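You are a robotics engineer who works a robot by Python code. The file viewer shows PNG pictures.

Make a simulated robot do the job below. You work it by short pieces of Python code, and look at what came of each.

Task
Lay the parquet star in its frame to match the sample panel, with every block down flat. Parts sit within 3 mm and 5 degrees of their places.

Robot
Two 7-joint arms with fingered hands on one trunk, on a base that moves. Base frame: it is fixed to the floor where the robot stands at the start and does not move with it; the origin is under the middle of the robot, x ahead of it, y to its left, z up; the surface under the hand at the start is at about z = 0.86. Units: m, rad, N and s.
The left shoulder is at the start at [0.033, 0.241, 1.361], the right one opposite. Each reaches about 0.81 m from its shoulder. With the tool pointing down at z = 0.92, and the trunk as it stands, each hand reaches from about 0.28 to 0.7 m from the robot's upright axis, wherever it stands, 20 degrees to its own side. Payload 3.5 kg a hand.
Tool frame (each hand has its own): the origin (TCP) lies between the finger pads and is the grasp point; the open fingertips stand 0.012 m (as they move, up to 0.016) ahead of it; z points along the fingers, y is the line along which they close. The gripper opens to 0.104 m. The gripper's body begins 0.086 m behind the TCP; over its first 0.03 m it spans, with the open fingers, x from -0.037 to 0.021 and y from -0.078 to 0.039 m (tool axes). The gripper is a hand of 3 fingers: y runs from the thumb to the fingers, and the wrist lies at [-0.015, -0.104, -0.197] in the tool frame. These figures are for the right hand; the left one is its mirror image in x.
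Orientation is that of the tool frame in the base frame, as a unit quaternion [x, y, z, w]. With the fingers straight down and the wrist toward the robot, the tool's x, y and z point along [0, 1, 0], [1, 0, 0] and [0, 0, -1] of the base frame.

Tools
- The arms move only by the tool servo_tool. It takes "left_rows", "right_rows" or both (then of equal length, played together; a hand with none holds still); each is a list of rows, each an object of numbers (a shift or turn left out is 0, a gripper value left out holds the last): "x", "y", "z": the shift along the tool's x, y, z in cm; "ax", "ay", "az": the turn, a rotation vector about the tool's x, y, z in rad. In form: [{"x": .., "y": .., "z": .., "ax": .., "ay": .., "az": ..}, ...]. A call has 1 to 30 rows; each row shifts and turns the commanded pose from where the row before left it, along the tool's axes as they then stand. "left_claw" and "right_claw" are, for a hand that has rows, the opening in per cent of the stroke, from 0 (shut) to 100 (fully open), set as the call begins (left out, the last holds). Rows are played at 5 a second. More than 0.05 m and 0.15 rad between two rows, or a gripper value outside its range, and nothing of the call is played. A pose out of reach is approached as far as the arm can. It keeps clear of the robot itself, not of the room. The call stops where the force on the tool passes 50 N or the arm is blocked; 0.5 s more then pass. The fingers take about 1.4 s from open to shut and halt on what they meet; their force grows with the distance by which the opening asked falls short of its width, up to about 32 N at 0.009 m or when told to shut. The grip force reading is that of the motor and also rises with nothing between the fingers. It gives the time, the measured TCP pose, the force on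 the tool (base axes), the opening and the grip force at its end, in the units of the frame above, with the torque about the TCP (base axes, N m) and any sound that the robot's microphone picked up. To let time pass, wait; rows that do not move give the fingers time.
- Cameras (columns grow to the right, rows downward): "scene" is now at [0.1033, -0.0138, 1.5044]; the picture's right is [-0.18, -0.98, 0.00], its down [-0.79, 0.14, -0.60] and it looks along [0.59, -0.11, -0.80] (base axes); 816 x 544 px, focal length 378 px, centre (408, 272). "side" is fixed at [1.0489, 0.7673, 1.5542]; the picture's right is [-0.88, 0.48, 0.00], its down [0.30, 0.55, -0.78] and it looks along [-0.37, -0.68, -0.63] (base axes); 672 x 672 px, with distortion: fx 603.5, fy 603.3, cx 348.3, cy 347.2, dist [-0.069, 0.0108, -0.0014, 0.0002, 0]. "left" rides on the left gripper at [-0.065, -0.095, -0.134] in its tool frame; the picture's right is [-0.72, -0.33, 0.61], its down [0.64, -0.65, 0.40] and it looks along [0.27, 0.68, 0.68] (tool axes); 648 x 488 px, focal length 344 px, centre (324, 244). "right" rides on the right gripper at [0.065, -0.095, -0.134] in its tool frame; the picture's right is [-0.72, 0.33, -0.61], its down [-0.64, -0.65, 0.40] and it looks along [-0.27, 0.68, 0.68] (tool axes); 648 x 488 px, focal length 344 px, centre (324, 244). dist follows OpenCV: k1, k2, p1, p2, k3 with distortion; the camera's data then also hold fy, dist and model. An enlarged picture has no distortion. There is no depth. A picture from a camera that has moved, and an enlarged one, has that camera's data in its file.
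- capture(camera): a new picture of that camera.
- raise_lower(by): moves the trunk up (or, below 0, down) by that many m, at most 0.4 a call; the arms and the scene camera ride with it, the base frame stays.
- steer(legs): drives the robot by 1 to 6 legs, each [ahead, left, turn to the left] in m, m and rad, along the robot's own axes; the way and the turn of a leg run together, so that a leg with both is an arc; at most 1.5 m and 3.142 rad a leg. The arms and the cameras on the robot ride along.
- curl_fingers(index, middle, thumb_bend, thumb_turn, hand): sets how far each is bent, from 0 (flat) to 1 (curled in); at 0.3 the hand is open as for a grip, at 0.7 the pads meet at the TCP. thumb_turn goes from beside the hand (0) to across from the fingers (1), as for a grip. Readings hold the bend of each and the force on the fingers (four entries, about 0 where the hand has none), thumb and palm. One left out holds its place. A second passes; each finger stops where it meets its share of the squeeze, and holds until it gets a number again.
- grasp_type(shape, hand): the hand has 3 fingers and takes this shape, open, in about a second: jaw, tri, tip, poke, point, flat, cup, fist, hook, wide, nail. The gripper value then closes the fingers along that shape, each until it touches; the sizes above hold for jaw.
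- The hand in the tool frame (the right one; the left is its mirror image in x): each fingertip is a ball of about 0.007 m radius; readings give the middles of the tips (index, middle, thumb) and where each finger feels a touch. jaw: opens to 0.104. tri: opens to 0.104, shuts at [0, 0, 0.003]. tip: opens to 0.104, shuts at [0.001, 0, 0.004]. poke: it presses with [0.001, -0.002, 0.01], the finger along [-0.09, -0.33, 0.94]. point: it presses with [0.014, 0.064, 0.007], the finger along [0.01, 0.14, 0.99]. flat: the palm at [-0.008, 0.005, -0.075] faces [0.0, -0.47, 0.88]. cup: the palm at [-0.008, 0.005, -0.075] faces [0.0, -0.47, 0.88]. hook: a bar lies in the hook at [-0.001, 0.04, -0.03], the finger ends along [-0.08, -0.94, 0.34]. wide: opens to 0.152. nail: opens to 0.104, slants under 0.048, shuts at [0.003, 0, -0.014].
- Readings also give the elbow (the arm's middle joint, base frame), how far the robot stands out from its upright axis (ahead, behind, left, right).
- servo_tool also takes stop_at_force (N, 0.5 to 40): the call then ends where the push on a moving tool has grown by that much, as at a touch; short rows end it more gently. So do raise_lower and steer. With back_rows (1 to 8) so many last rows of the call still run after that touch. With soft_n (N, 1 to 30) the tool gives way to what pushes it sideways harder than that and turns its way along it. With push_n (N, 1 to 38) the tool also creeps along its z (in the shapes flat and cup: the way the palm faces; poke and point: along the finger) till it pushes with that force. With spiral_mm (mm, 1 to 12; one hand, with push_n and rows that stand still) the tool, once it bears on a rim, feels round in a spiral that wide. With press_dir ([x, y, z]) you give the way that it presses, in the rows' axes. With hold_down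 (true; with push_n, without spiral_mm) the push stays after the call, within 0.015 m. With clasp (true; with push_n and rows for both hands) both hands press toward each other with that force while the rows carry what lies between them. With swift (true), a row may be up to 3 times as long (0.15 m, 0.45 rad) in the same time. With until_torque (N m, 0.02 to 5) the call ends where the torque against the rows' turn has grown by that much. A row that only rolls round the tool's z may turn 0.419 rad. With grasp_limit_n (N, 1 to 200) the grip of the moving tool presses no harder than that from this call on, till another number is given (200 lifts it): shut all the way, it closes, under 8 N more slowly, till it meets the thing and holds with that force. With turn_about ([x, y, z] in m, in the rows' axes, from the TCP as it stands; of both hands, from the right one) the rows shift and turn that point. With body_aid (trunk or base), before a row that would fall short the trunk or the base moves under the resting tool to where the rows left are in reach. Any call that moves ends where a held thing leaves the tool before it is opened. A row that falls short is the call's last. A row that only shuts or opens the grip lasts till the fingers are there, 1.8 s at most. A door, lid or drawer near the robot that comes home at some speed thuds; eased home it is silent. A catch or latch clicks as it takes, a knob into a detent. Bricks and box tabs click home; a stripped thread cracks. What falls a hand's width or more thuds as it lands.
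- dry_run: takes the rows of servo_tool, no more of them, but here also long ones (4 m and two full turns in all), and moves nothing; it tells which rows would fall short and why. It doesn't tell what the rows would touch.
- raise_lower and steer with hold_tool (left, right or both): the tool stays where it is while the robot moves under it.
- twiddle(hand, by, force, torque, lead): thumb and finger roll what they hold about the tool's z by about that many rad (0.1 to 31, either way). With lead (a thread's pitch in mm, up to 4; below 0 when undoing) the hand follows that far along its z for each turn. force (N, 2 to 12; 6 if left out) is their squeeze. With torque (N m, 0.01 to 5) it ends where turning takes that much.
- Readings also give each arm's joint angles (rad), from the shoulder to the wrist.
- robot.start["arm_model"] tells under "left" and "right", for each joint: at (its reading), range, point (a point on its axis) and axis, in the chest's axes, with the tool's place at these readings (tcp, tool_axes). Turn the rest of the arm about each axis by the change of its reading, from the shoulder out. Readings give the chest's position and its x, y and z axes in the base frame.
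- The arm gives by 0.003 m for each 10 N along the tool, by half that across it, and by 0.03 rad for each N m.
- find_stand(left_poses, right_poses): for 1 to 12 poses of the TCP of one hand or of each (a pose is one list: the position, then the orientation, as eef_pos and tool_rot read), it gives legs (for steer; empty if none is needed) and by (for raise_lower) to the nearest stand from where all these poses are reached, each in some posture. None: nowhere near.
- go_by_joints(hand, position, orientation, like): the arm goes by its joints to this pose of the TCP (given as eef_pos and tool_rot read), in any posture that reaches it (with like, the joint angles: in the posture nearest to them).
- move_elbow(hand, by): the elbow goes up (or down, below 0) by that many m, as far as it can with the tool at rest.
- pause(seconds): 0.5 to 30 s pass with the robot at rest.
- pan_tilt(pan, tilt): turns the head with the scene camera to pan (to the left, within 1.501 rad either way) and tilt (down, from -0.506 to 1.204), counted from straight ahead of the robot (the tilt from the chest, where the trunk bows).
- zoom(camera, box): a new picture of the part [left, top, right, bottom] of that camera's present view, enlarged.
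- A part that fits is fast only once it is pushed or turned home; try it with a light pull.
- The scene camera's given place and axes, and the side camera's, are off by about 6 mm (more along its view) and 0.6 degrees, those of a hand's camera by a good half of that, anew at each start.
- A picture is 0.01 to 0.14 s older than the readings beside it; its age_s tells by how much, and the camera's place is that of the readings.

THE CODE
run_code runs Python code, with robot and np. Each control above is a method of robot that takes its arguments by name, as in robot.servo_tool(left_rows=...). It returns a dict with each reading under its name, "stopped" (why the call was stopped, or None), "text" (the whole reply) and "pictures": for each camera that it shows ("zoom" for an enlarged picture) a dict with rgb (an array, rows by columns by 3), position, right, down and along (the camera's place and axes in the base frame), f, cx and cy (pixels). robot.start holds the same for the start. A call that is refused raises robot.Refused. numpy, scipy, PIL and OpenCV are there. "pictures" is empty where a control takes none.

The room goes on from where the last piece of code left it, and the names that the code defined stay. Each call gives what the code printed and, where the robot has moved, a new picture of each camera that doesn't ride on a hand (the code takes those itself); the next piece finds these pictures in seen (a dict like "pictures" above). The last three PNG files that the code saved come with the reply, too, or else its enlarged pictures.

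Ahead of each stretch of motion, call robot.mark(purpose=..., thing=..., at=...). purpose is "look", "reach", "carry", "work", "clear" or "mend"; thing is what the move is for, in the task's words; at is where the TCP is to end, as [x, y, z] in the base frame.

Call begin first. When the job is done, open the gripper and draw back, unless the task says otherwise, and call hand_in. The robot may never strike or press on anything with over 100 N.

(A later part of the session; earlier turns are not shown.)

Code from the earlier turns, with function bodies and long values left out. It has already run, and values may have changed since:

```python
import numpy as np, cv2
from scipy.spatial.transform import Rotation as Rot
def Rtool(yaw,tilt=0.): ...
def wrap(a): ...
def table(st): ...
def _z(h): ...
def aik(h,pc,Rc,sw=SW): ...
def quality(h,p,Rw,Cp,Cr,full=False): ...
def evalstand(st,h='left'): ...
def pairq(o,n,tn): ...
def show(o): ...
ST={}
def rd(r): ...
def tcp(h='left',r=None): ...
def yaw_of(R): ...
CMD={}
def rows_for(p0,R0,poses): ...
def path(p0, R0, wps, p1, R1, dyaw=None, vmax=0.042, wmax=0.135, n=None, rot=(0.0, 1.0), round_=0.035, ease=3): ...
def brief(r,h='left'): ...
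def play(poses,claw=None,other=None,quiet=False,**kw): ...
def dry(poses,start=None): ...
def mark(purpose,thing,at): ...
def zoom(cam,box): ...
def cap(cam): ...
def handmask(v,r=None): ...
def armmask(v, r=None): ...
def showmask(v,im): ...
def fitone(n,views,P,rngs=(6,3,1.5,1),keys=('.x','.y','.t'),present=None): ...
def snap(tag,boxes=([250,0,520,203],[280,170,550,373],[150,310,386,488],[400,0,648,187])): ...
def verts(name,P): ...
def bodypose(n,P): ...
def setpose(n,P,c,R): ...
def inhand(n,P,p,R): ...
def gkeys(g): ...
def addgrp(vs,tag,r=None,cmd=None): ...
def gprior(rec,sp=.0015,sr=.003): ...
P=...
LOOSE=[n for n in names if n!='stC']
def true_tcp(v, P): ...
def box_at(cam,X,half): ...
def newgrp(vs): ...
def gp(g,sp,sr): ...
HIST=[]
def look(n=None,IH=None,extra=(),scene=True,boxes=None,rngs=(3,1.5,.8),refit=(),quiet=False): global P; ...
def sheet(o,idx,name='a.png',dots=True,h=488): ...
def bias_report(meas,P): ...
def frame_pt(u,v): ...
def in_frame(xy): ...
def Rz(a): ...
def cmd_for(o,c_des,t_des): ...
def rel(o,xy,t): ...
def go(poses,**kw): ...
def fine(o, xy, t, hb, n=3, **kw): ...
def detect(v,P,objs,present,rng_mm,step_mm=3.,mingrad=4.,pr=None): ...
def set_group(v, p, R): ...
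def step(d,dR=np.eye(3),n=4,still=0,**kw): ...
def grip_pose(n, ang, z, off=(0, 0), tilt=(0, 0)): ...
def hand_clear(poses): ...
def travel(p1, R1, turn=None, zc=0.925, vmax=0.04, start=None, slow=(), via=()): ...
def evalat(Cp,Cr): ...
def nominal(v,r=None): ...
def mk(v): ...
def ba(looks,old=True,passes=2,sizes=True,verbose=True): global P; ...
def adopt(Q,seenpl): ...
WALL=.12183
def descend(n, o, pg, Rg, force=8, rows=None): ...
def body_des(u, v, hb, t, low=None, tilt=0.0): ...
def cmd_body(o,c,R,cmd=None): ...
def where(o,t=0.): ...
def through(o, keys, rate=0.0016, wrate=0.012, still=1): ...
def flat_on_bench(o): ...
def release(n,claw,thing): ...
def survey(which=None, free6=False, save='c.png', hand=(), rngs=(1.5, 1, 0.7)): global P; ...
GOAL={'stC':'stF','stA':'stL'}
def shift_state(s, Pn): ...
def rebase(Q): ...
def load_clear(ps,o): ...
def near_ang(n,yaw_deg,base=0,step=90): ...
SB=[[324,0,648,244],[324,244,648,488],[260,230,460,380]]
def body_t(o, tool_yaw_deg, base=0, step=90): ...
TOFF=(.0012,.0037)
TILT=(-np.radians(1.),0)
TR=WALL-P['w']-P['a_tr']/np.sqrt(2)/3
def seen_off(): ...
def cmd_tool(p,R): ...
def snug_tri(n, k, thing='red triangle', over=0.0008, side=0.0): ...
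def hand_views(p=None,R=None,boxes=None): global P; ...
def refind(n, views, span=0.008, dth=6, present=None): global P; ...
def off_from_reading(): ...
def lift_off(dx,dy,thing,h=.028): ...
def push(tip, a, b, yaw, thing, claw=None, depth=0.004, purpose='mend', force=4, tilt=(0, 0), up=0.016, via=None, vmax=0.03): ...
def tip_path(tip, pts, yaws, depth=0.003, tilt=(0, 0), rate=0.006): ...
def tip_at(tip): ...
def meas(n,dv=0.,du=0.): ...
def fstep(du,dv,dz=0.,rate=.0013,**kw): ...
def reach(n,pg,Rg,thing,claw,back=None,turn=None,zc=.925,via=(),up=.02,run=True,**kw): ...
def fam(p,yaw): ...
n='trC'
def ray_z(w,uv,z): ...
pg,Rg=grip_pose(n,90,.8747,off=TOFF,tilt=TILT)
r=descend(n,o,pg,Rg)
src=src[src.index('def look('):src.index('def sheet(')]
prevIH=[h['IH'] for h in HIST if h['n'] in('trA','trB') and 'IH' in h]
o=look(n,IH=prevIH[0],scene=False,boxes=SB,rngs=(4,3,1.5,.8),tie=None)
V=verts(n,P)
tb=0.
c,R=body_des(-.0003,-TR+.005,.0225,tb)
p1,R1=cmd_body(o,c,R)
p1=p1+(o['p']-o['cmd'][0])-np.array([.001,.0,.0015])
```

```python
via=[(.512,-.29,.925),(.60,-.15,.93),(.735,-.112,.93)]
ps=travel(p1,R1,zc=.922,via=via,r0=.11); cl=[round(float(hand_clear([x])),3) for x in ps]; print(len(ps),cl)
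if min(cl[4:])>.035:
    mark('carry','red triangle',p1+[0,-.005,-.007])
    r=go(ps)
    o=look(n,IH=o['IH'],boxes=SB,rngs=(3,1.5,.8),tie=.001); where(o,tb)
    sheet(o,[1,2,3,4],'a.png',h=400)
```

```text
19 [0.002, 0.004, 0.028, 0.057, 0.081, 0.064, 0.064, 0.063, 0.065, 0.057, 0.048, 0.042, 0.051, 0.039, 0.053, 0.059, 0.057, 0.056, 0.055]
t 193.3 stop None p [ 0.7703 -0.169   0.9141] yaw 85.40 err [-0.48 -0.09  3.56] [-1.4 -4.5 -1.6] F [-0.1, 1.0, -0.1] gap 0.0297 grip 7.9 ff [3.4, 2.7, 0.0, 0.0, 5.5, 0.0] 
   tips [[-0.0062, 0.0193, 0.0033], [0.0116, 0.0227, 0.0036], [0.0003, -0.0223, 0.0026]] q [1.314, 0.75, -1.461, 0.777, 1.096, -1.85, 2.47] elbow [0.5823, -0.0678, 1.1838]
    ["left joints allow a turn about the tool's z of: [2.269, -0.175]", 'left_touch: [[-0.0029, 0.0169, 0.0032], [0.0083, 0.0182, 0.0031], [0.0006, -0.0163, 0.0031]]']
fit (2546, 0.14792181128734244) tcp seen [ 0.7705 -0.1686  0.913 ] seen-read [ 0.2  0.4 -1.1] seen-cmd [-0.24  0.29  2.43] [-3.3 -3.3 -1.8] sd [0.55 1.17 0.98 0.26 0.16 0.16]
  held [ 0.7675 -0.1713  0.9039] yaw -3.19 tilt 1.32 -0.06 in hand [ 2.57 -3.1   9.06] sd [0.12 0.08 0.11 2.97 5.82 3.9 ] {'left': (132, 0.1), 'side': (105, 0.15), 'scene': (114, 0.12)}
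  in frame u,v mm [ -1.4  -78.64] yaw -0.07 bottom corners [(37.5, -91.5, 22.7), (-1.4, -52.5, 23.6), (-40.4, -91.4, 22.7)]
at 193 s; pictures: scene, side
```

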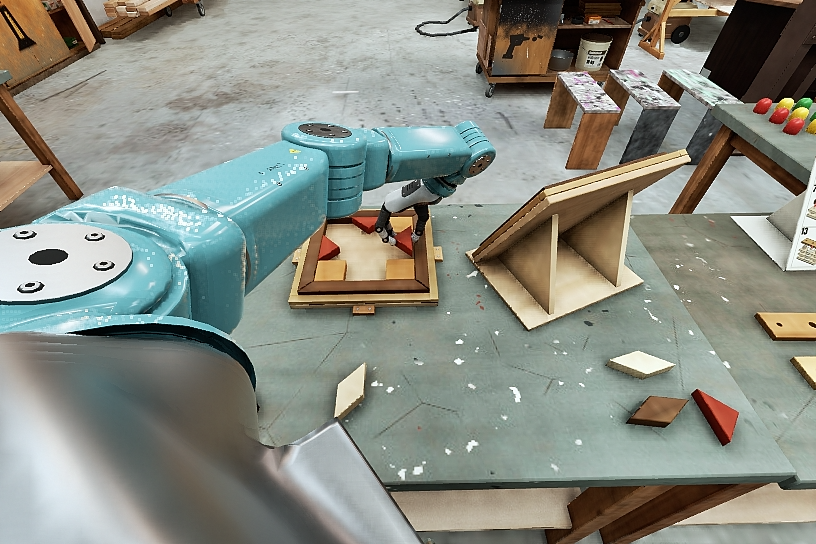

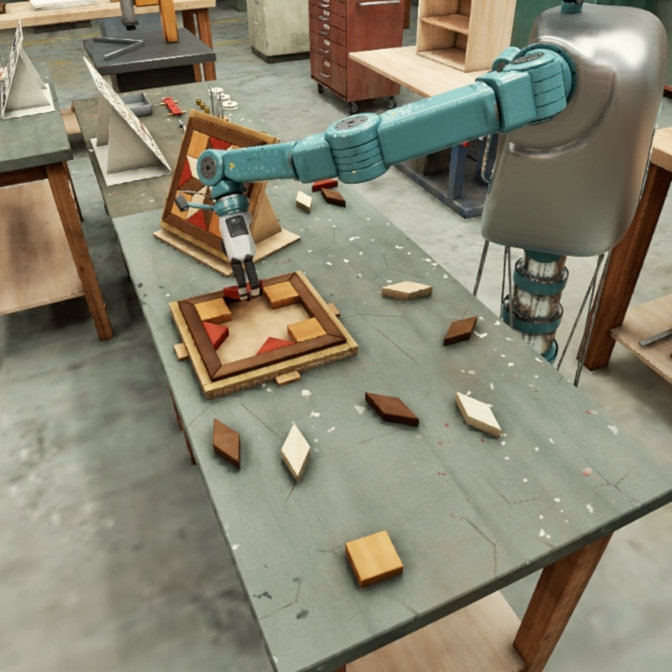

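```python
keys=[body_des(-.0002,-TR+.0025,.0196,tb)]
ps=through(o,keys,rate=.0013); print(len(ps))
r=go(ps,stop_at_force=4)
o=look(n,prev=o,boxes=SB,tie=.0005); where(o,tb)
sheet(o,[1,2,3,4],'a.png',h=400)
```

```text
5
t 194.5 stop None p [ 0.7736 -0.1727  0.91  ] yaw 85.76 err [ 1.75 -1.54  2.96] [ 1.8 -4.8  3.4] F [0.5, -0.7, 1.0] gap 0.0297 grip 8.3 ff [3.3, 2.7, 0.0, 0.1, 5.6, 0.1] 
   tips [[-0.0062, 0.0193, 0.0033], [0.0116, 0.0227, 0.0036], [0.0003, -0.0223, 0.0026]] q [1.311, 0.742, -1.45, 0.75, 1.101, -1.831, 2.461] elbow [0.58, -0.073, 1.1834]
    ["left joints allow a turn about the tool's z of: [2.269, -0.175]", 'left_touch: [[-0.0027, 0.0164, 0.0025], [0.0078, 0.0178, 0.0033], [0.0003, -0.0159, 0.0032]]']
fit (2467, 0.14499656492839197) tcp seen [ 0.7726 -0.1723  0.9102] seen-read [-1.   0.4  0.2] seen-cmd [ 0.7  -1.17  3.18] [-1.3 -3.4  3.6] sd [0.61 1.22 0.96 0.26 0.16 0.16]
  held [ 0.7695 -0.1752  0.9013] yaw -2.72 tilt 0.17 -0.03 in hand [ 2.62 -3.12  8.99] sd [0.12 0.08 0.11 2.97 5.73 3.89] {'left': (132, 0.05), 'side': (94, 0.16), 'scene': (113, 0.11)}
  in frame u,v mm [  0.79 -82.45] yaw 0.39 bottom corners [(39.8, -95.1, 20.4), (0.6, -56.5, 20.5), (-38.1, -95.7, 20.4)]
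at 195 s; pictures: scene, side
```

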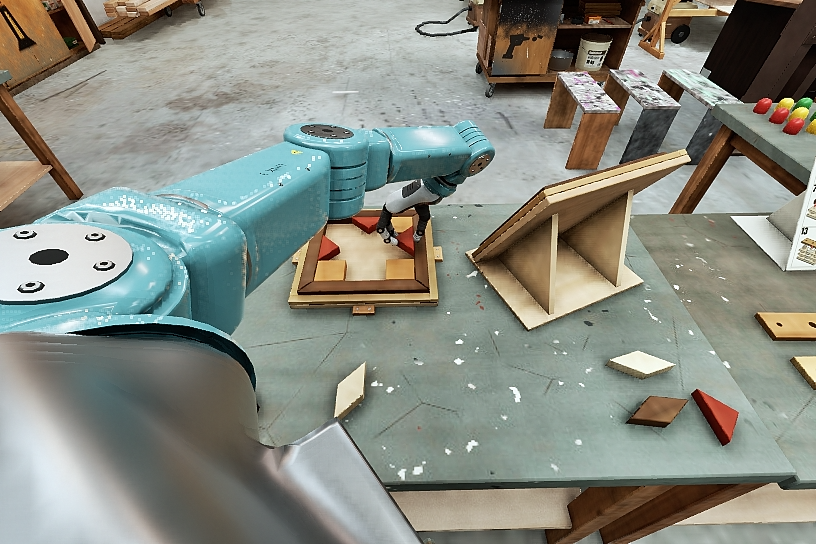

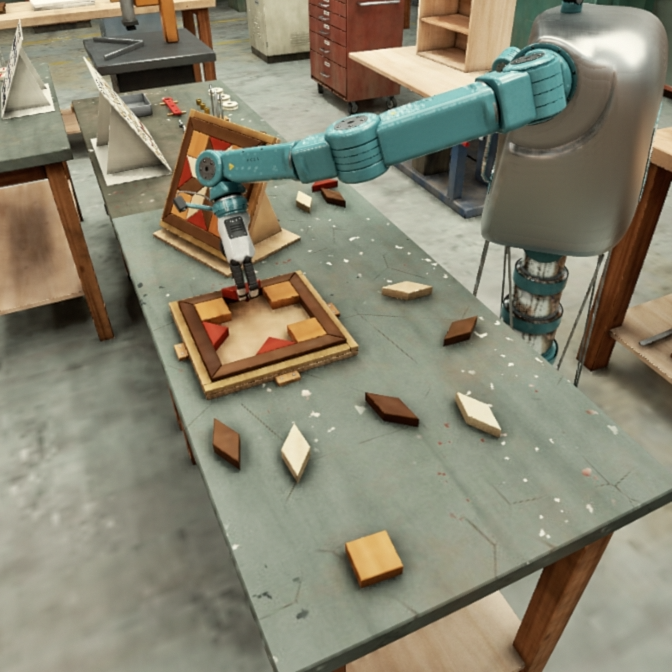

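```python
keys=[body_des(-.0003,-.0822,.0192,tb),body_des(-.0003,-.0822,.0148,tb)]
ps=through(o,keys,rate=.0011); print(len(ps))
r=go(ps,stop_at_force=3)
o=look(n,prev=o,boxes=SB,tie=.0005); where(o,tb)
sheet(o,[1,2,3,4],'a.png',h=400)
```

```text
7
t 196.1 stop None p [ 0.7712 -0.1697  0.9033] yaw 85.31 err [0.4  1.14 1.89] [-5.2 -3.   2.5] F [0.1, -0.2, 0.0] gap 0.0297 grip 8.3 ff [3.4, 3.0, 0.0, 0.1, 5.5, 0.0] 
   tips [[-0.0062, 0.0193, 0.0033], [0.0116, 0.0227, 0.0036], [0.0003, -0.0223, 0.0026]] q [1.297, 0.752, -1.447, 0.77, 1.101, -1.813, 2.464] elbow [0.5795, -0.0651, 1.177]
    ["left joints allow a turn about the tool's z of: [2.269, -0.175]", 'left_touch: [[-0.0024, 0.016, 0.0028], [0.0079, 0.0185, 0.0028], [-0.0007, -0.0156, 0.0029]]']
fit (2439, 0.14958277641373774) tcp seen [ 0.7719 -0.1707  0.9043] seen-read [ 0.7 -1.   1. ] seen-cmd [1.13 0.1  2.88] [-7.3 -3.2  1.8] sd [0.63 1.26 0.98 0.26 0.16 0.16]
  held [ 0.7689 -0.1738  0.8952] yaw -3.27 tilt -0.75 -0.03 in hand [ 2.59 -3.16  9.2 ] sd [0.12 0.09 0.11 3.44 5.86 4.12] {'left': (132, 0.13), 'side': (94, 0.15), 'scene': (102, 0.1)}
  in frame u,v mm [ 8.0e-02 -8.1e+01] yaw -0.15 bottom corners [(39.0, -94.2, 14.5), (0.2, -55.2, 14.0), (-38.9, -94.0, 14.4)]
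at 196 s; pictures: scene, side
```

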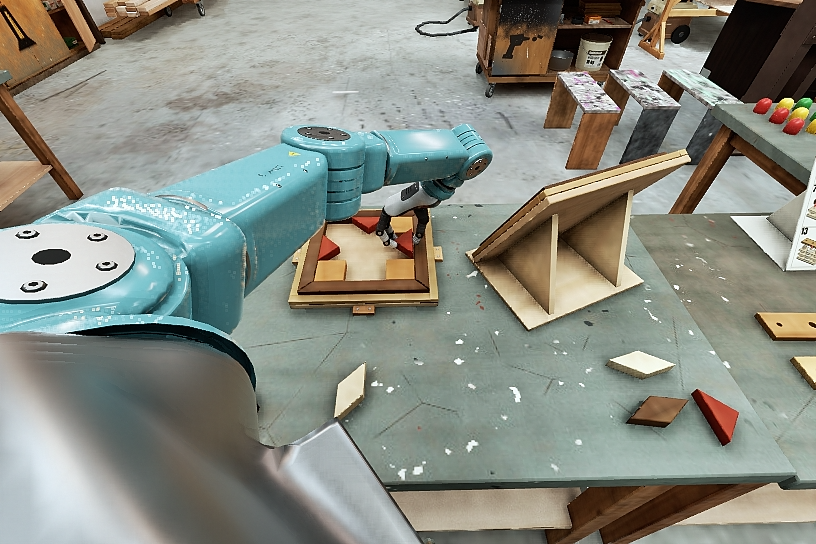

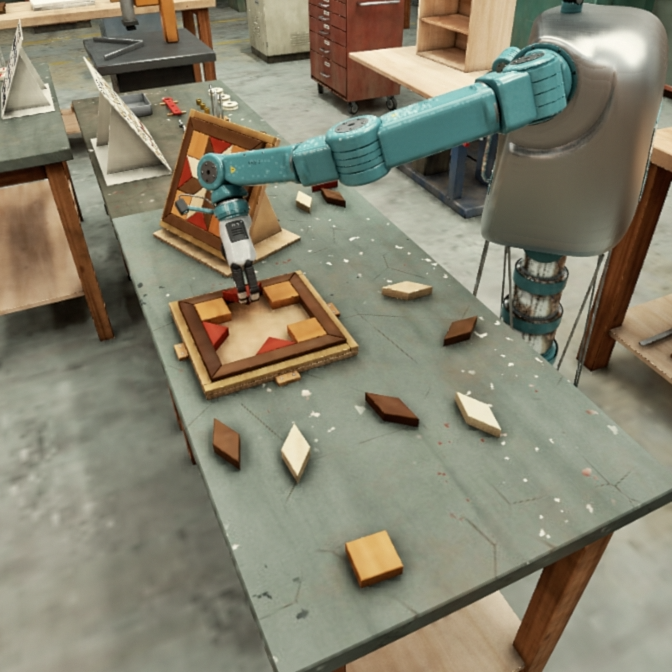

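```python
r=fstep(-.0002,-.0023,.0002,rate=.0009,still=1,stop_at_force=3)
o=look(n,prev=o,boxes=SB,tie=.0005); where(o,tb)
sheet(o,[1,2,3,4],'a.png',h=400)
```

```text
t 197.1 stop None p [ 0.7726 -0.1729  0.9041] yaw 85.30 err [2.12 0.22 2.49] [-3.2 -3.   2.4] F [-0.7, 0.4, 0.3] gap 0.0297 grip 8.3 ff [3.4, 3.2, 0.0, 0.0, 5.7, 0.0] 
   tips [[-0.0062, 0.0193, 0.0033], [0.0116, 0.0227, 0.0036], [0.0003, -0.0223, 0.0026]] q [1.299, 0.744, -1.447, 0.757, 1.1, -1.813, 2.463] elbow [0.5782, -0.0675, 1.1786]
    ["left joints allow a turn about the tool's z of: [2.269, -0.175]", 'left_touch: [[-0.003, 0.0169, 0.0021], [0.0082, 0.0183, 0.0031], [0.0005, -0.0151, 0.0026]]']
fit (2420, 0.14388513442120288) tcp seen [ 0.7717 -0.1728  0.9042] seen-read [-0.9  0.1  0.1] seen-cmd [1.23 0.32 2.61] [-6.5 -2.3  1.7] sd [0.64 1.26 0.96 0.26 0.16 0.16]
  held [ 0.7686 -0.1757  0.8952] yaw -3.08 tilt -0.56 0.06 in hand [ 2.59 -3.04  9.12] sd [0.12 0.09 0.12 3.23 6.45 4.01] {'left': (92, 0.06), 'side': (96, 0.17), 'scene': (110, 0.1)}
  in frame u,v mm [-3.000e-02 -8.294e+01] yaw 0.03 bottom corners [(38.9, -96.0, 14.4), (-0.1, -57.1, 14.1), (-39.0, -96.0, 14.5)]
at 197 s; pictures: scene, side
```

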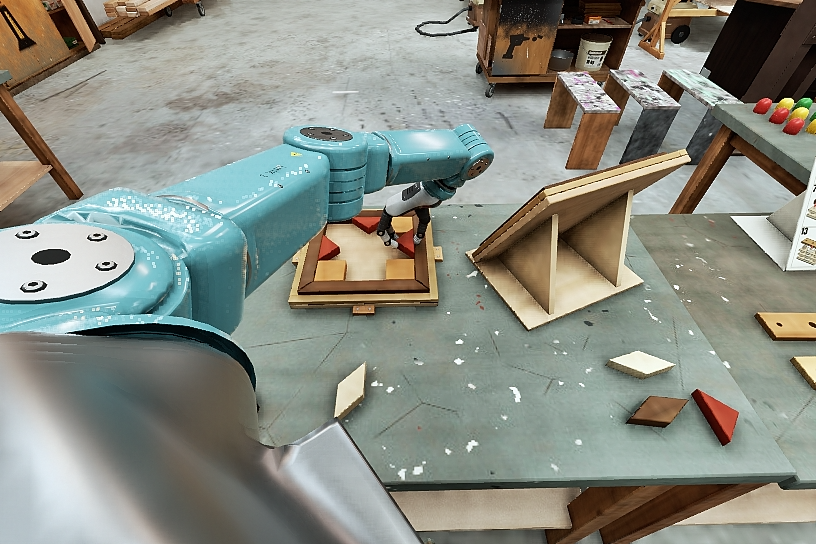

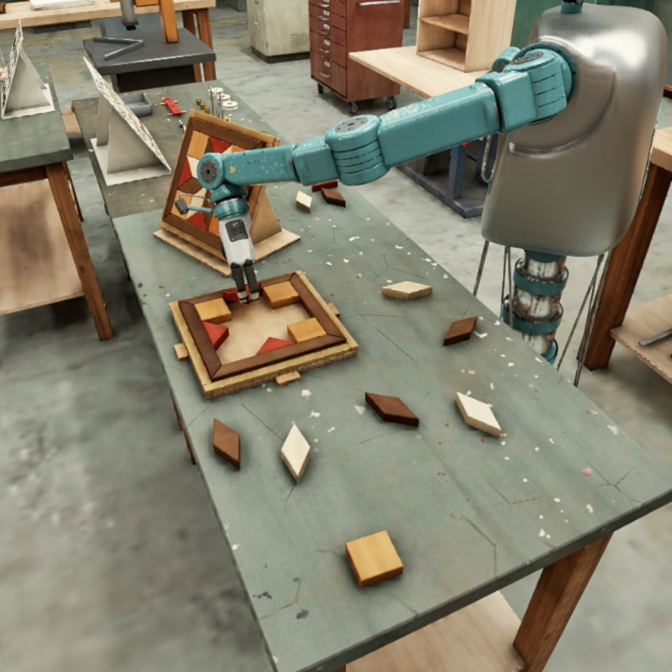

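```python
release(n,38,'red triangle')
ST['moved']=n; hv=hand_views()
refind(n,hv+[mk(zoom('side',box_at('side',bodypose(n,P)[0],57)))],span=.005)
s=survey(['trC','sqB','sqD','stD'],hand=hv)
sheet(s,[4,5],'a.png')
```

```text
released: gap 0.0387 ff [0.0, 0.0, 0.0, 0.0, 0.1, 0.0] []
refound trC 162 [  0.19 -80.46] 1.14
survey (5228, 0.13898975942529043)
   trC trR off [0.45 1.92] yaw 0.97 sd [0.11 0.08]
   sqB sqFR off [ 0.33 -0.75] yaw 0.01 sd [0.07 0.09]
   sqD sqNR off [-0.72 -0.61] yaw 0.10 sd [0.07 0.08]
   stD stR off [ 0.17 -0.43] yaw 0.10 sd [0.19 0.05]
at 198 s; pictures: scene, side, c.png, a.png
```

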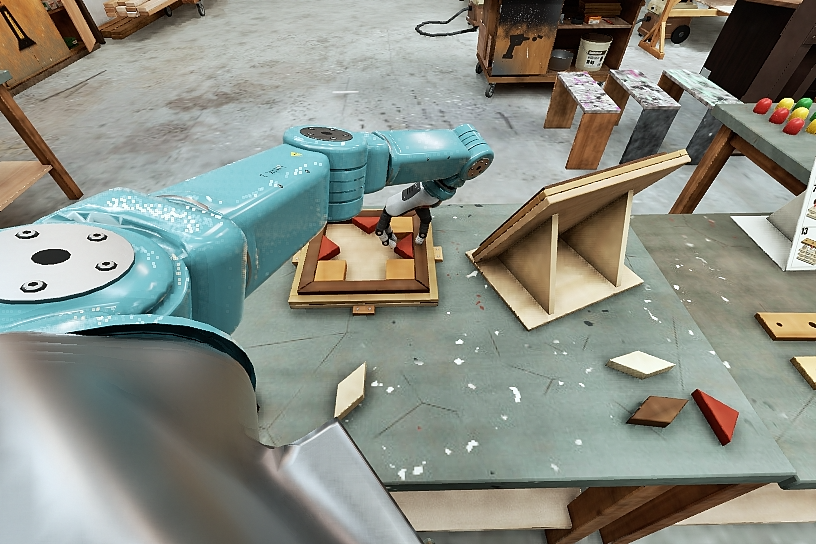

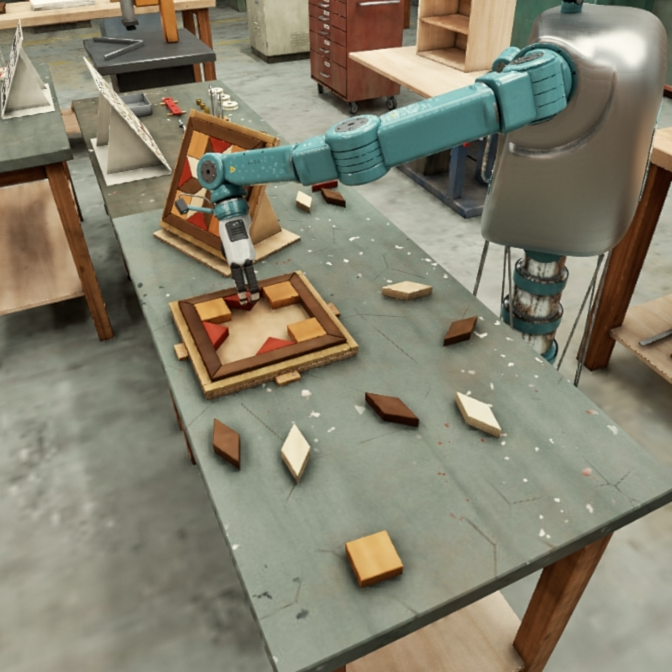

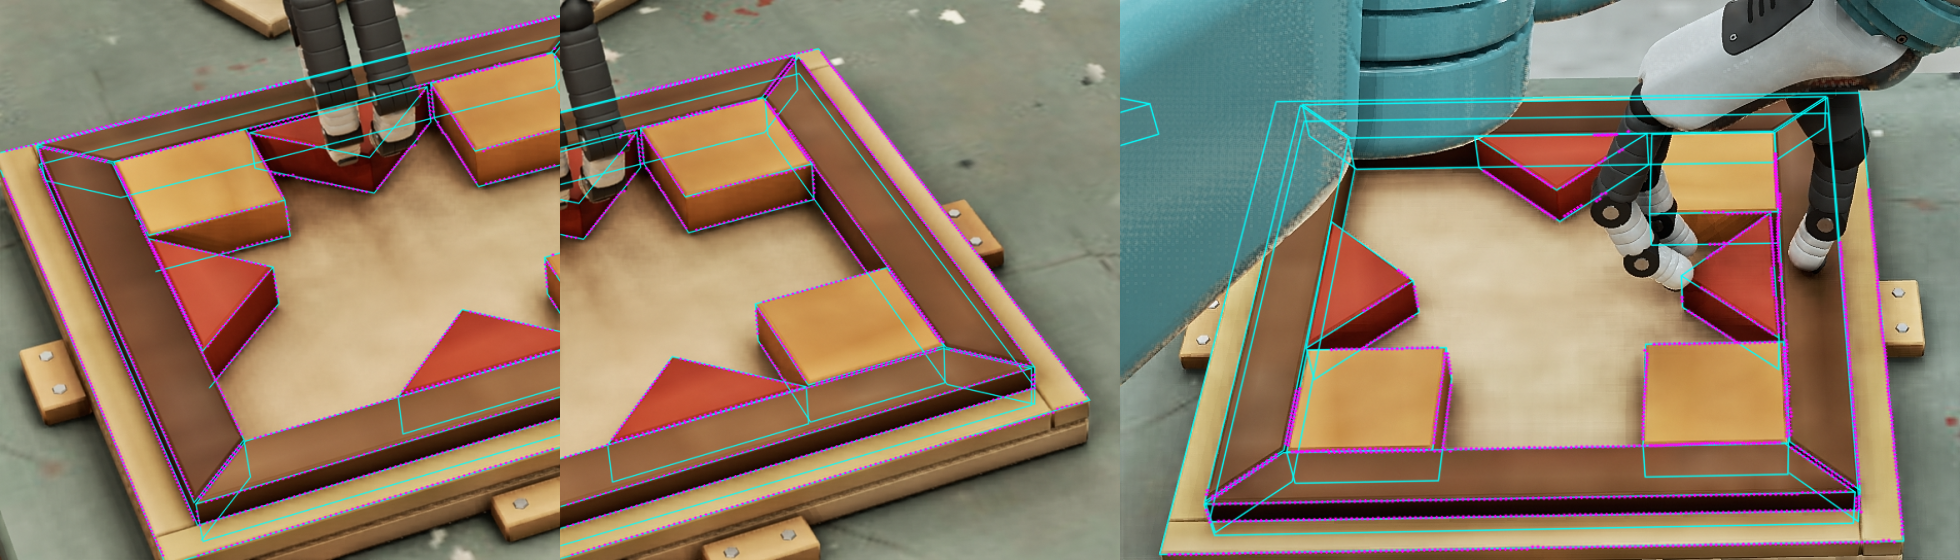

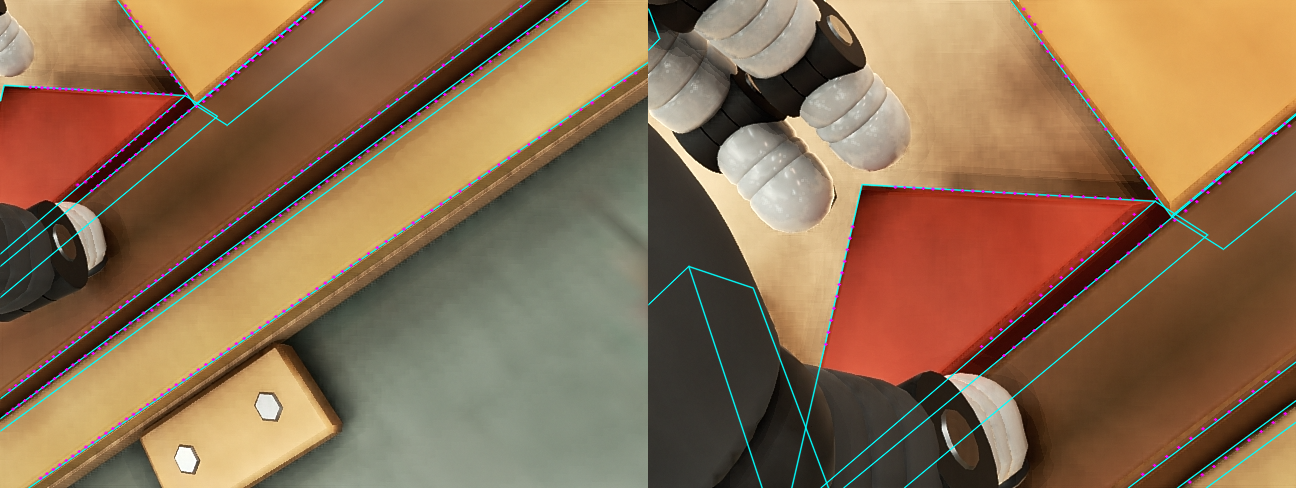

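```python
src='''
def finger_mid():
    t=np.array(ST['r']['left_fingertips']); return t[:2].mean(0)
def snug2(k,claw=60,tilt=11,lat=0.,over=.0006,thing='red triangle',ytip=.0378):
    a=k*np.pi/2; out=np.array([np.cos(a),np.sin(a)]); side=np.array([-out[1],out[0]])
    R=Rtool(P['fr.t']+a+np.pi)@Rot.from_rotvec([np.radians(tilt),0,0]).as_matrix(); zt=P['z0']+P['hf']+P['h']
    rad=WALL-P['w']-.0003-P['a_tr']/np.sqrt(2)-.0014; tip=np.array([.0027,ytip,.004])
    at=lambda r_,z: cmd_tool(np.r_[frame_pt(*(out*r_+side*lat)),z]-R@tip,R)
    pa,Ra=at(rad-.0085,zt+.009); pb,_=at(rad-.0075,zt-.003); mark('work',thing,at(rad,zt-.003)[0])
    ps=path(*CMD['left'],[],pa,Ra,n=3,ease=2,wmax=.09)+path(pa,Ra,[],pb,Ra,n=3,ease=2)
    r=go(ps+[ps[-1]],claw=claw,quiet=True,stop_at_force=4)
    if r is None or r['stopped']: print('stopped',r and r['stopped']); return r
    t=tip_at(finger_mid()*[0,0,1]+[.0027,(finger_mid()[1]+ytip)/2,0]); print('fingers at',np.round(t*1000,1),r['left_fingertips'],r['left_finger forces'])
    d=out*(rad+over-t[:2]@out)+side*(lat-t[:2]@side)*.7
    return fstep(*d,np.clip(-.003-t[2],-.002,.002)*.7,rate=.0015,still=1,stop_at_force=4)
'''
open('lib24.py','w').write(src); exec(src)
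print(ST['off'][0]*1000)
r=snug2(3)
P[n+'.x'],P[n+'.y']=frame_pt(0,-.0828); P[n+'.t']=P['fr.t']
hv=hand_views()
refind(n,hv+[mk(zoom('side',box_at('side',bodypose(n,P)[0],57)))],span=.004)
s=survey(['trC','sqB','sqD','stD'],hand=hv)
sheet(s,[4,5],'a.png')
```

```text
[1.22857204 0.23324112 2.24276661]
fingers at [ -1.  -47.4  -1.7] [[-0.0074, 0.0379, 0.0038], [0.011, 0.0392, 0.0043], [0.0, -0.0392, 0.003]] [0.1, 0.0, 0.0, 0.1, 0.0, 0.0]
t 202.3 stop None p [ 0.7702 -0.1864  0.8964] yaw 86.91 err [-0.05  0.52  1.53] [-3.1 -0.5  1.5] F [-0.2, 0.4, 1.0] gap 0.0621 grip 0.0 ff [0.5, 0.3, 0.0, 0.1, 0.1, 0.0] 
   tips [[-0.0059, 0.0386, 0.0043], [0.011, 0.0392, 0.0043], [-0.0008, -0.0393, 0.0025]] q [1.274, 0.85, -1.408, 0.909, 1.197, -1.698, 2.552] elbow [0.5882, -0.0379, 1.1839]
    ["left joints allow a turn about the tool's z of: [2.269, -0.349]", 'left_touch: [[-0.0008, 0.0338, 0.0056], -, -]']
refound trC 106 [ -0.83 -82.43] 0.07
survey (5428, 0.1472421130774959)
   trC trR off [-0.28 -0.42] yaw 0.25 sd [0.16 0.09]
   sqB sqFR off [ 0.34 -0.66] yaw 0.02 sd [0.08 0.09]
   sqD sqNR off [-0.74 -0.58] yaw 0.21 sd [0.07 0.08]
   stD stR off [ 0.3  -0.47] yaw 0.08 sd [0.17 0.05]
at 202 s; pictures: scene, side, c.png, a.png
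```

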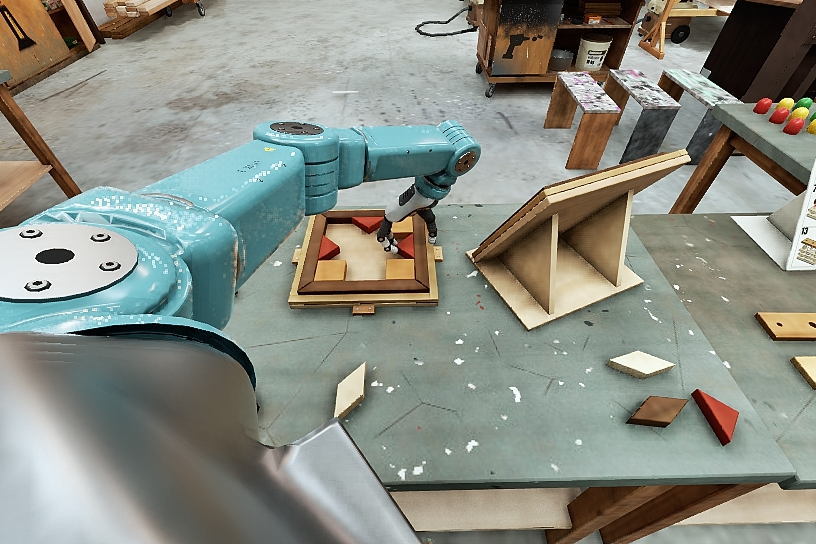

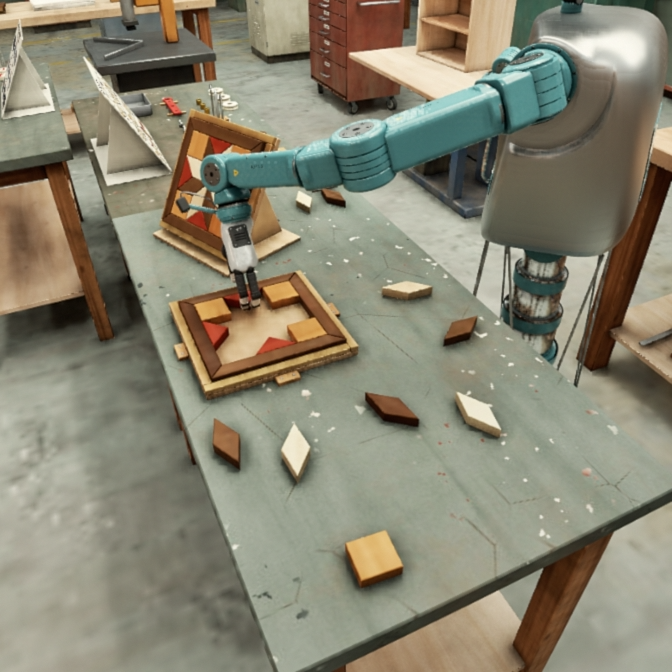

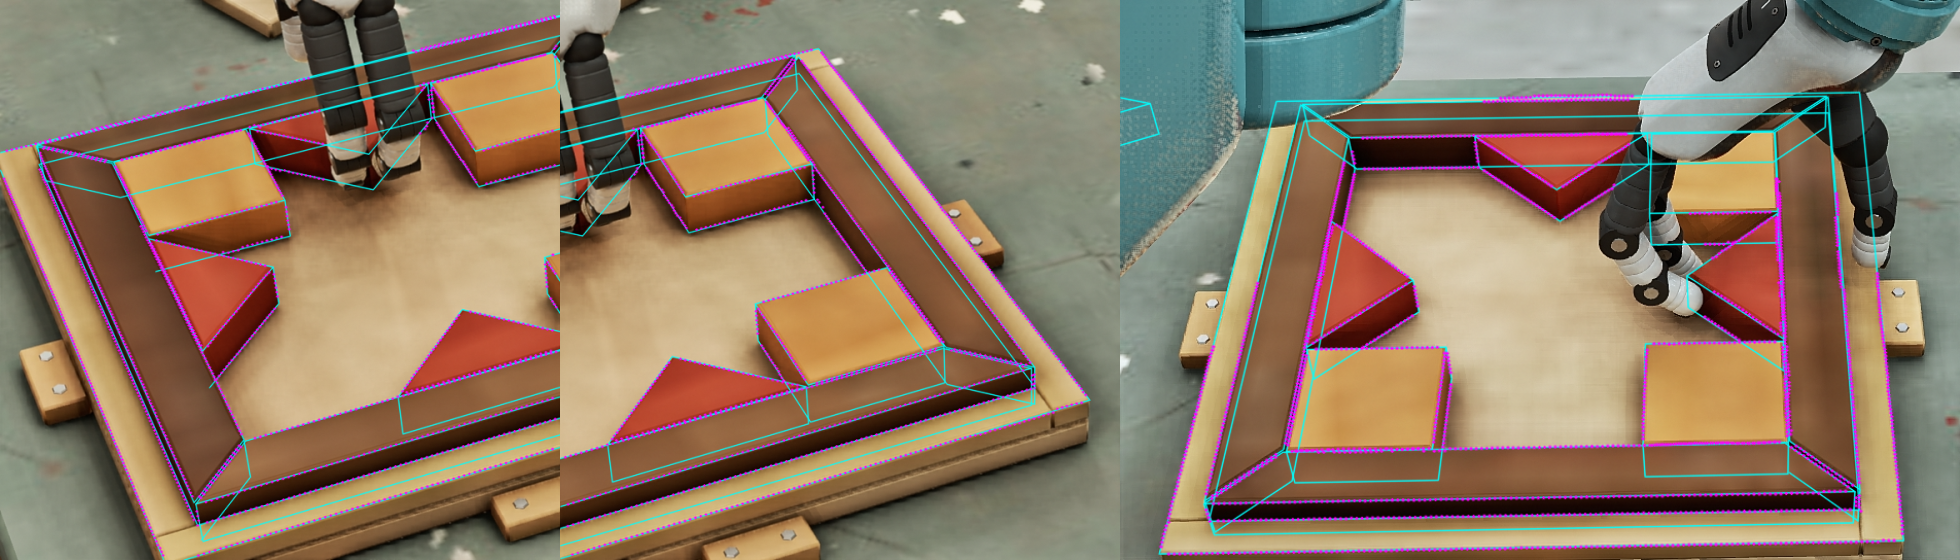

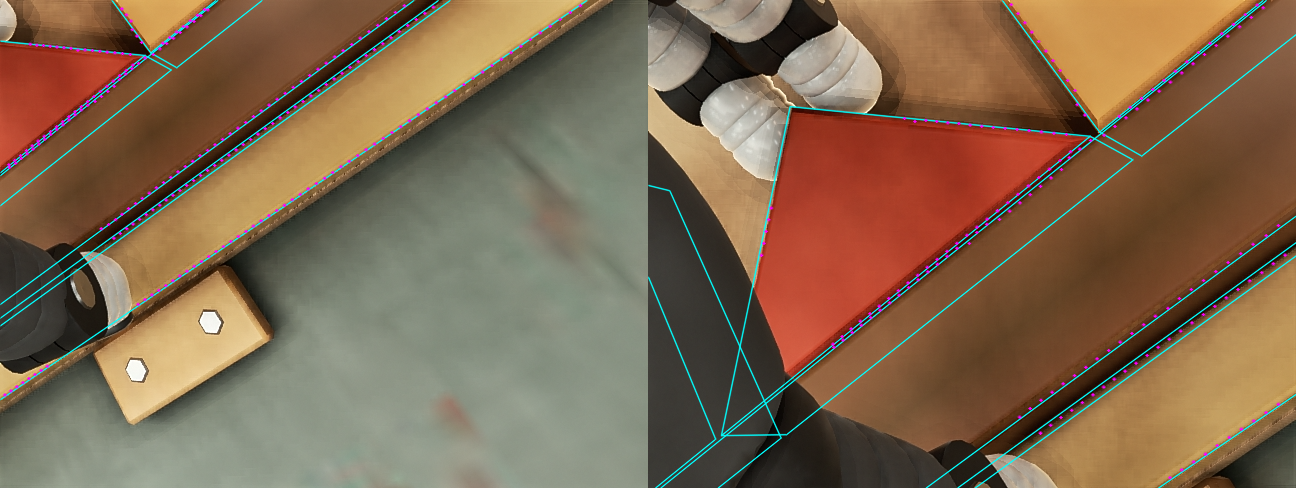

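```python
src='''
def arm_clear(ps):
    r=ST['r']; Cp=np.array(r['chest position']); Cr=np.array(r['chest axes']).T; out=[]
    for p,R in ps:
        o_=quality('left',p,R,Cp,Cr,full=True)
        if not isinstance(o_,tuple): out.append(None); continue
        sc,q,jm,tor,ben,pan,D,E=o_; ok=(jm>0)&(tor>0)&(q[:,2]<-.5)
        out.append((int(pan[ok].min()*1000),round(float(sc.max()),1)) if ok.any() else 'x')
    return out
'''
open('lib25.py','w').write(src); exec(src)
ST['moved']=None
n='trD'; pg,Rg=grip_pose(n,90,.8747,off=TOFF,tilt=TILT); print(pg,np.degrees(yaw_of(Rg)))
via=[(.73,-.12,.93),(.58,-.16,.935),(.46,-.31,.935),(.40,-.48,.93)]
ps=reach(n,pg,Rg,'red triangle',43,via=via,back=(0,.005),turn=-178,run=False,r1=.06)
print([round(float(hand_clear([x])),3) for x in ps]); print(arm_clear(ps)); print([int(np.degrees(yaw_of(R))) for p,R in ps])
```

```text
[ 0.38415205 -0.60661249  0.87821692] -91.04703955530817
rows 33 panel 0.051
every row is in reach
left fingertips at the last pose, as now bent (base frame): [[0.38, -0.645, 0.898], [0.397, -0.646, 0.898], [0.387, -0.567, 0.897]]
[0.054, 0.055, 0.056, 0.068, 0.065, 0.073, 0.055, 0.057, 0.062, 0.068, 0.074, 0.076, 0.08, 0.084, 0.09, 0.086, 0.075, 0.066, 0.056, 0.051, 0.071, 0.09, 0.109, 0.119, 0.13, 0.136, 0.14, 0.146, 0.158, 0.164, 0.163, 0.162, 0.162]
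[(62, 1.6), (63, 1.8), (66, 2.0), (77, 1.8), (69, 1.8), (78, 1.8), (57, 1.7), (60, 1.7), (64, 1.6), (71, 1.5), (77, 1.5), (79, 1.5), (82, 1.4), (87, 1.3), (92, 1.3), (91, 1.3), (83, 1.3), (75, 1.4), (68, 1.4), (61, 1.6), (76, 1.8), (92, 2.1), (109, 2.4), (99, 2.8), (87, 3.3), (89, 3.9), (73, 4.0), (65, 3.4), (78, 2.6), (79, 1.6), (79, 1.5), (80, 1.4), (80, 1.4)]
[86, 86, 86, 83, 76, 69, 62, 55, 48, 41, 33, 26, 19, 12, 5, -1, -9, -16, -23, -30, -37, -44, -52, -59, -66, -73, -80, -87, -91, -91, -91, -91, -91]
at 202 s; pictures: scene, side
```

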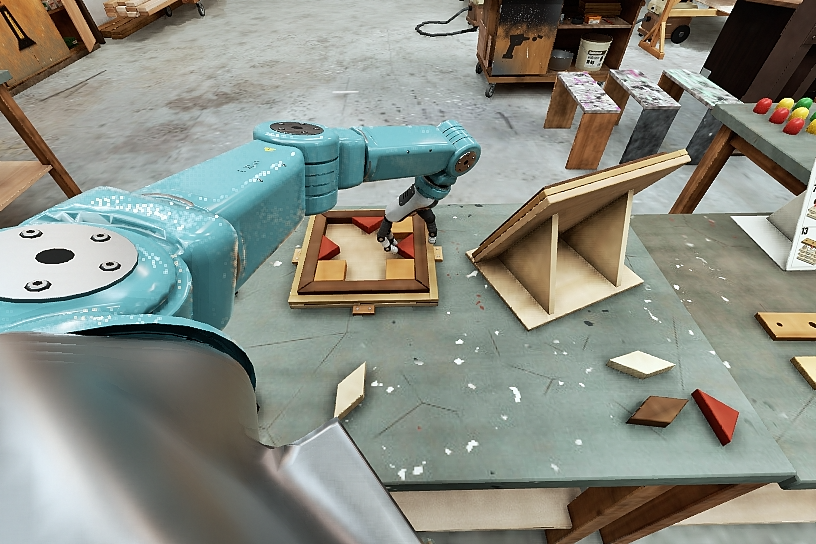

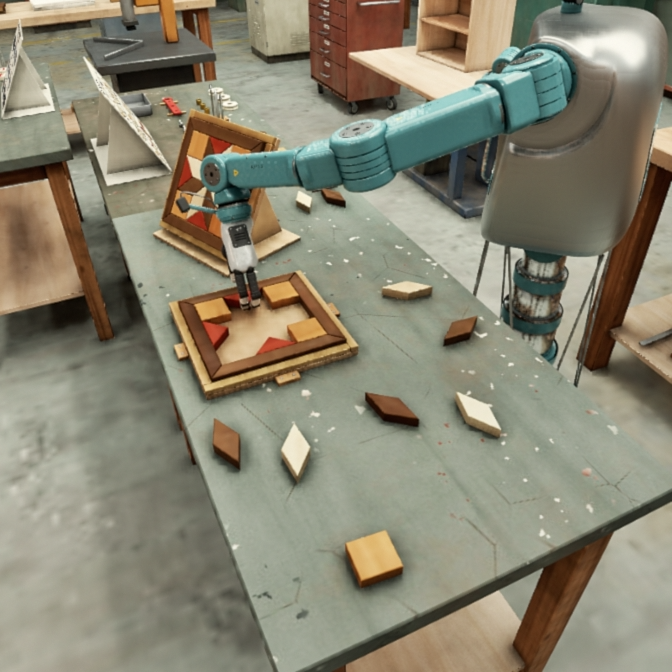

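```python
src=open('lib22.py').read(); src=src[src.index('def reach('):].replace("run=True,**kw","run=True,split=0,**kw").replace("    r=go(ps,claw=claw)\n","    if split: go(ps[:split],quiet=True)\n    r=go(ps[split:],claw=claw)\n")
open('lib26.py','w').write(src); exec(src)
o=reach(n,pg,Rg,'red triangle',43,via=via,back=(0,.005),turn=-178,r1=.06,split=3)
sheet(o,[0,1,2,4],'a.png',h=400)
```

```text
rows 33 panel 0.051
t 209.8 stop None p [ 0.3861 -0.6071  0.8995] yaw -90.80 err [ 1.95 -0.49  1.28] [-2.6 -4.1  4.3] F [0.0, 0.3, -0.8] gap 0.0446 grip 0.1 ff [0.0, 0.0, 0.0, 0.0, 0.1, 0.0] 
   tips [[-0.0065, 0.0289, 0.0045], [0.0104, 0.0303, 0.0042], [-0.0003, -0.031, 0.0026]] q [1.395, 0.031, -1.726, 0.887, 1.182, -0.651, 0.44] elbow [0.4512, -0.2353, 1.1778]
    ["left joints allow a turn about the tool's z of: [0.0, -1.047]"]
fit (449, 0.11780862928024818) tcp seen [ 0.3862 -0.6077  0.9004] seen-read [ 0.1 -0.6  0.9] seen-cmd [ 2.09 -1.07  2.18] [-2.6 -3.9  4.2] sd [1.85 1.85 1.71 0.37 0.4  0.52]
piece moved by [-0.08 -0.    0.04]
at 210 s; pictures: scene, side, a.png
```

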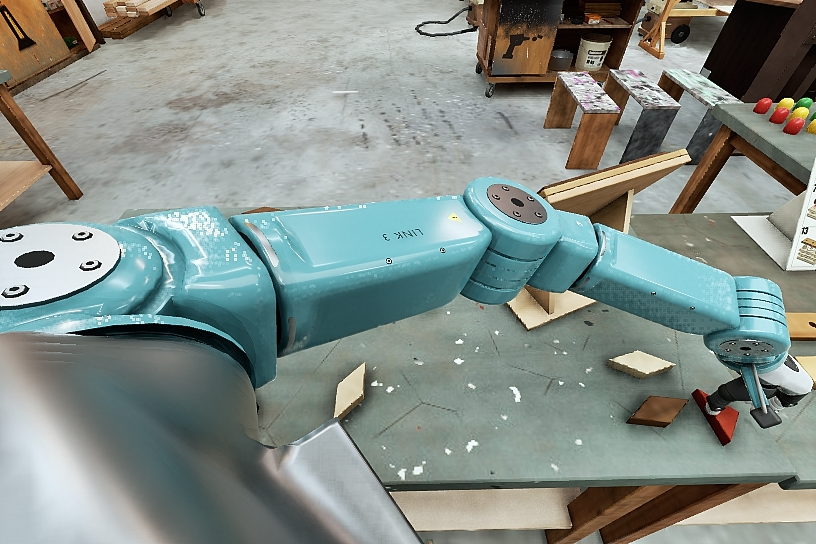

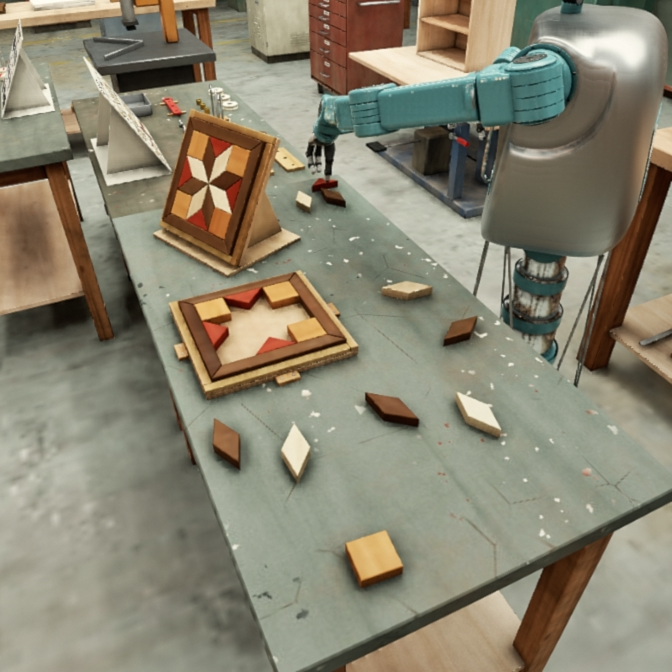

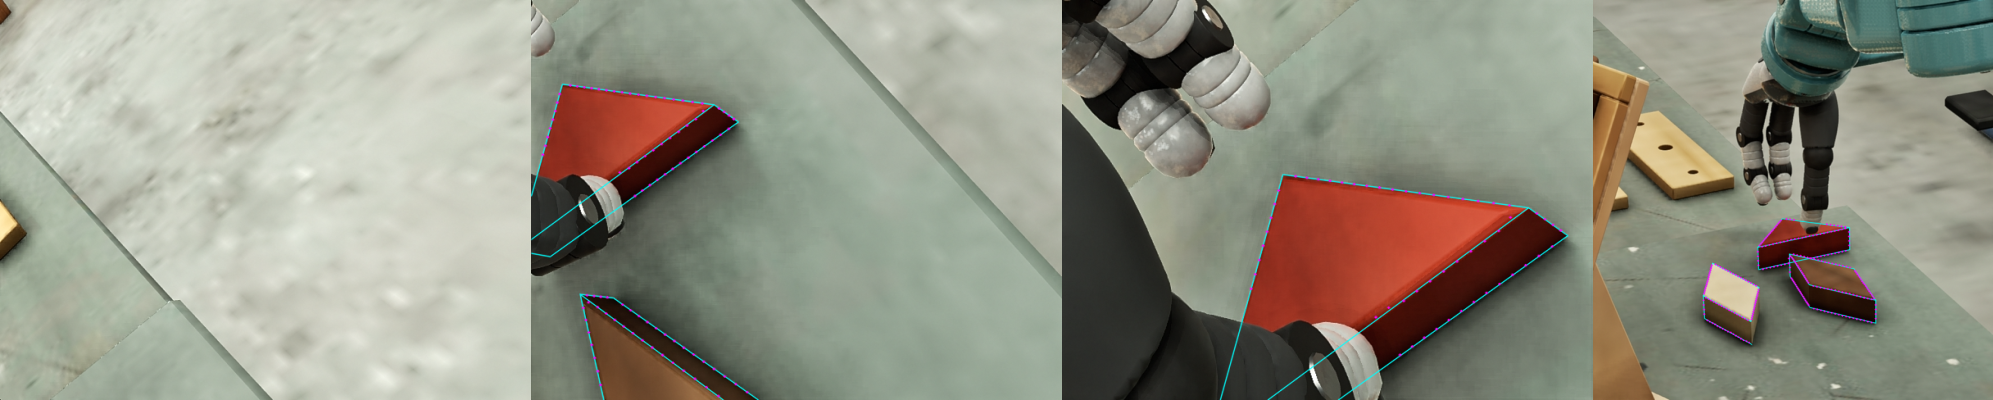

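```python
def pdist(x,V):
    V=V[:len(V)//2,:2]; best=9
    for i in range(len(V)):
        a,b=V[i],V[(i+1)%len(V)]; t=np.clip((x[:2]-a)@(b-a)/((b-a)@(b-a)),0,1); best=min(best,np.linalg.norm(x[:2]-a-t*(b-a)))
    return best
pg,Rg=grip_pose(n,90,.8747,off=TOFF,tilt=TILT)
th=pg+Rg@np.array([0,-.0305,.003]); dd=pdist(th,verts('dkD',P)); print('thumb to dkD',dd,'to trD',pdist(th,verts('trD',P)))
if dd>.014:
    r=descend(n,o,pg,Rg)
    if r:
        LOOSE.remove(n); GOAL[n]='trN'
        o=look(n,IH=prevIH[0],scene=False,boxes=SB,rngs=(4,3,1.5,.8),tie=None)
        V=verts(n,P); print(np.round((V[3:,2]-P['z0'])*1000,1),np.round(Rot.from_matrix(o['IH'][1]).as_euler('xyz',degrees=True),1))
    sheet(o,[0,1,2,3],'a.png',h=400)
```

```text
thumb to dkD 0.025821197232129778 to trD 0.012823906530491225
correction mm [ -2.1   0.8 -21.7] [ 2.6  3.9 -3.5]
at grip pose, off by [1.3 0.2 1. ] None [0.0, 0.0, 0.0, 0.1, 0.0, 0.0]
t 212.9 stop None p [ 0.3858 -0.6066  0.8803] yaw -90.91 err [ 3.74 -0.76  4.8 ] [-5.1  2.   5.7] F [0.6, 0.2, 2.0] gap 0.0293 grip 8.2 ff [4.9, 3.4, 0.0, 0.0, 7.8, 0.1] 
   tips [[-0.0056, 0.0194, 0.0042], [0.0106, 0.0208, 0.0036], [0.0005, -0.0233, 0.0028]] q [1.346, 0.005, -1.719, 0.817, 1.192, -0.613, 0.393] elbow [0.4398, -0.2357, 1.1663]
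    ["left joints allow a turn about the tool's z of: [0.0, -1.047]", 'left_touch: [[-0.0026, 0.0166, 0.004], [0.0079, 0.0166, 0.004], [0.0001, -0.0174, 0.0029]]']
fit (477, 0.11657811127019897) tcp seen [ 0.3844 -0.607   0.8789] seen-read [-1.4 -0.4 -1.4] seen-cmd [ 2.33 -1.19  3.37] [-4.9  2.2  5.4] sd [1.94 1.93 1.91 0.36 0.48 0.65]
  held [ 0.3874 -0.6031  0.8685] yaw -178.66 tilt 1.11 0.23 in hand [ 3.04 -4.22 10.27] sd [0.25 0.36 0.23 6.81 6.99 5.09] {'left': (135, 0.07), 'side': (109, 0.14), 'scene': (1, 0.0)}
[-0.  -0.9 -0.3] [177.8  -0.2 177.7]
at 213 s; pictures: scene, side, a.png
```

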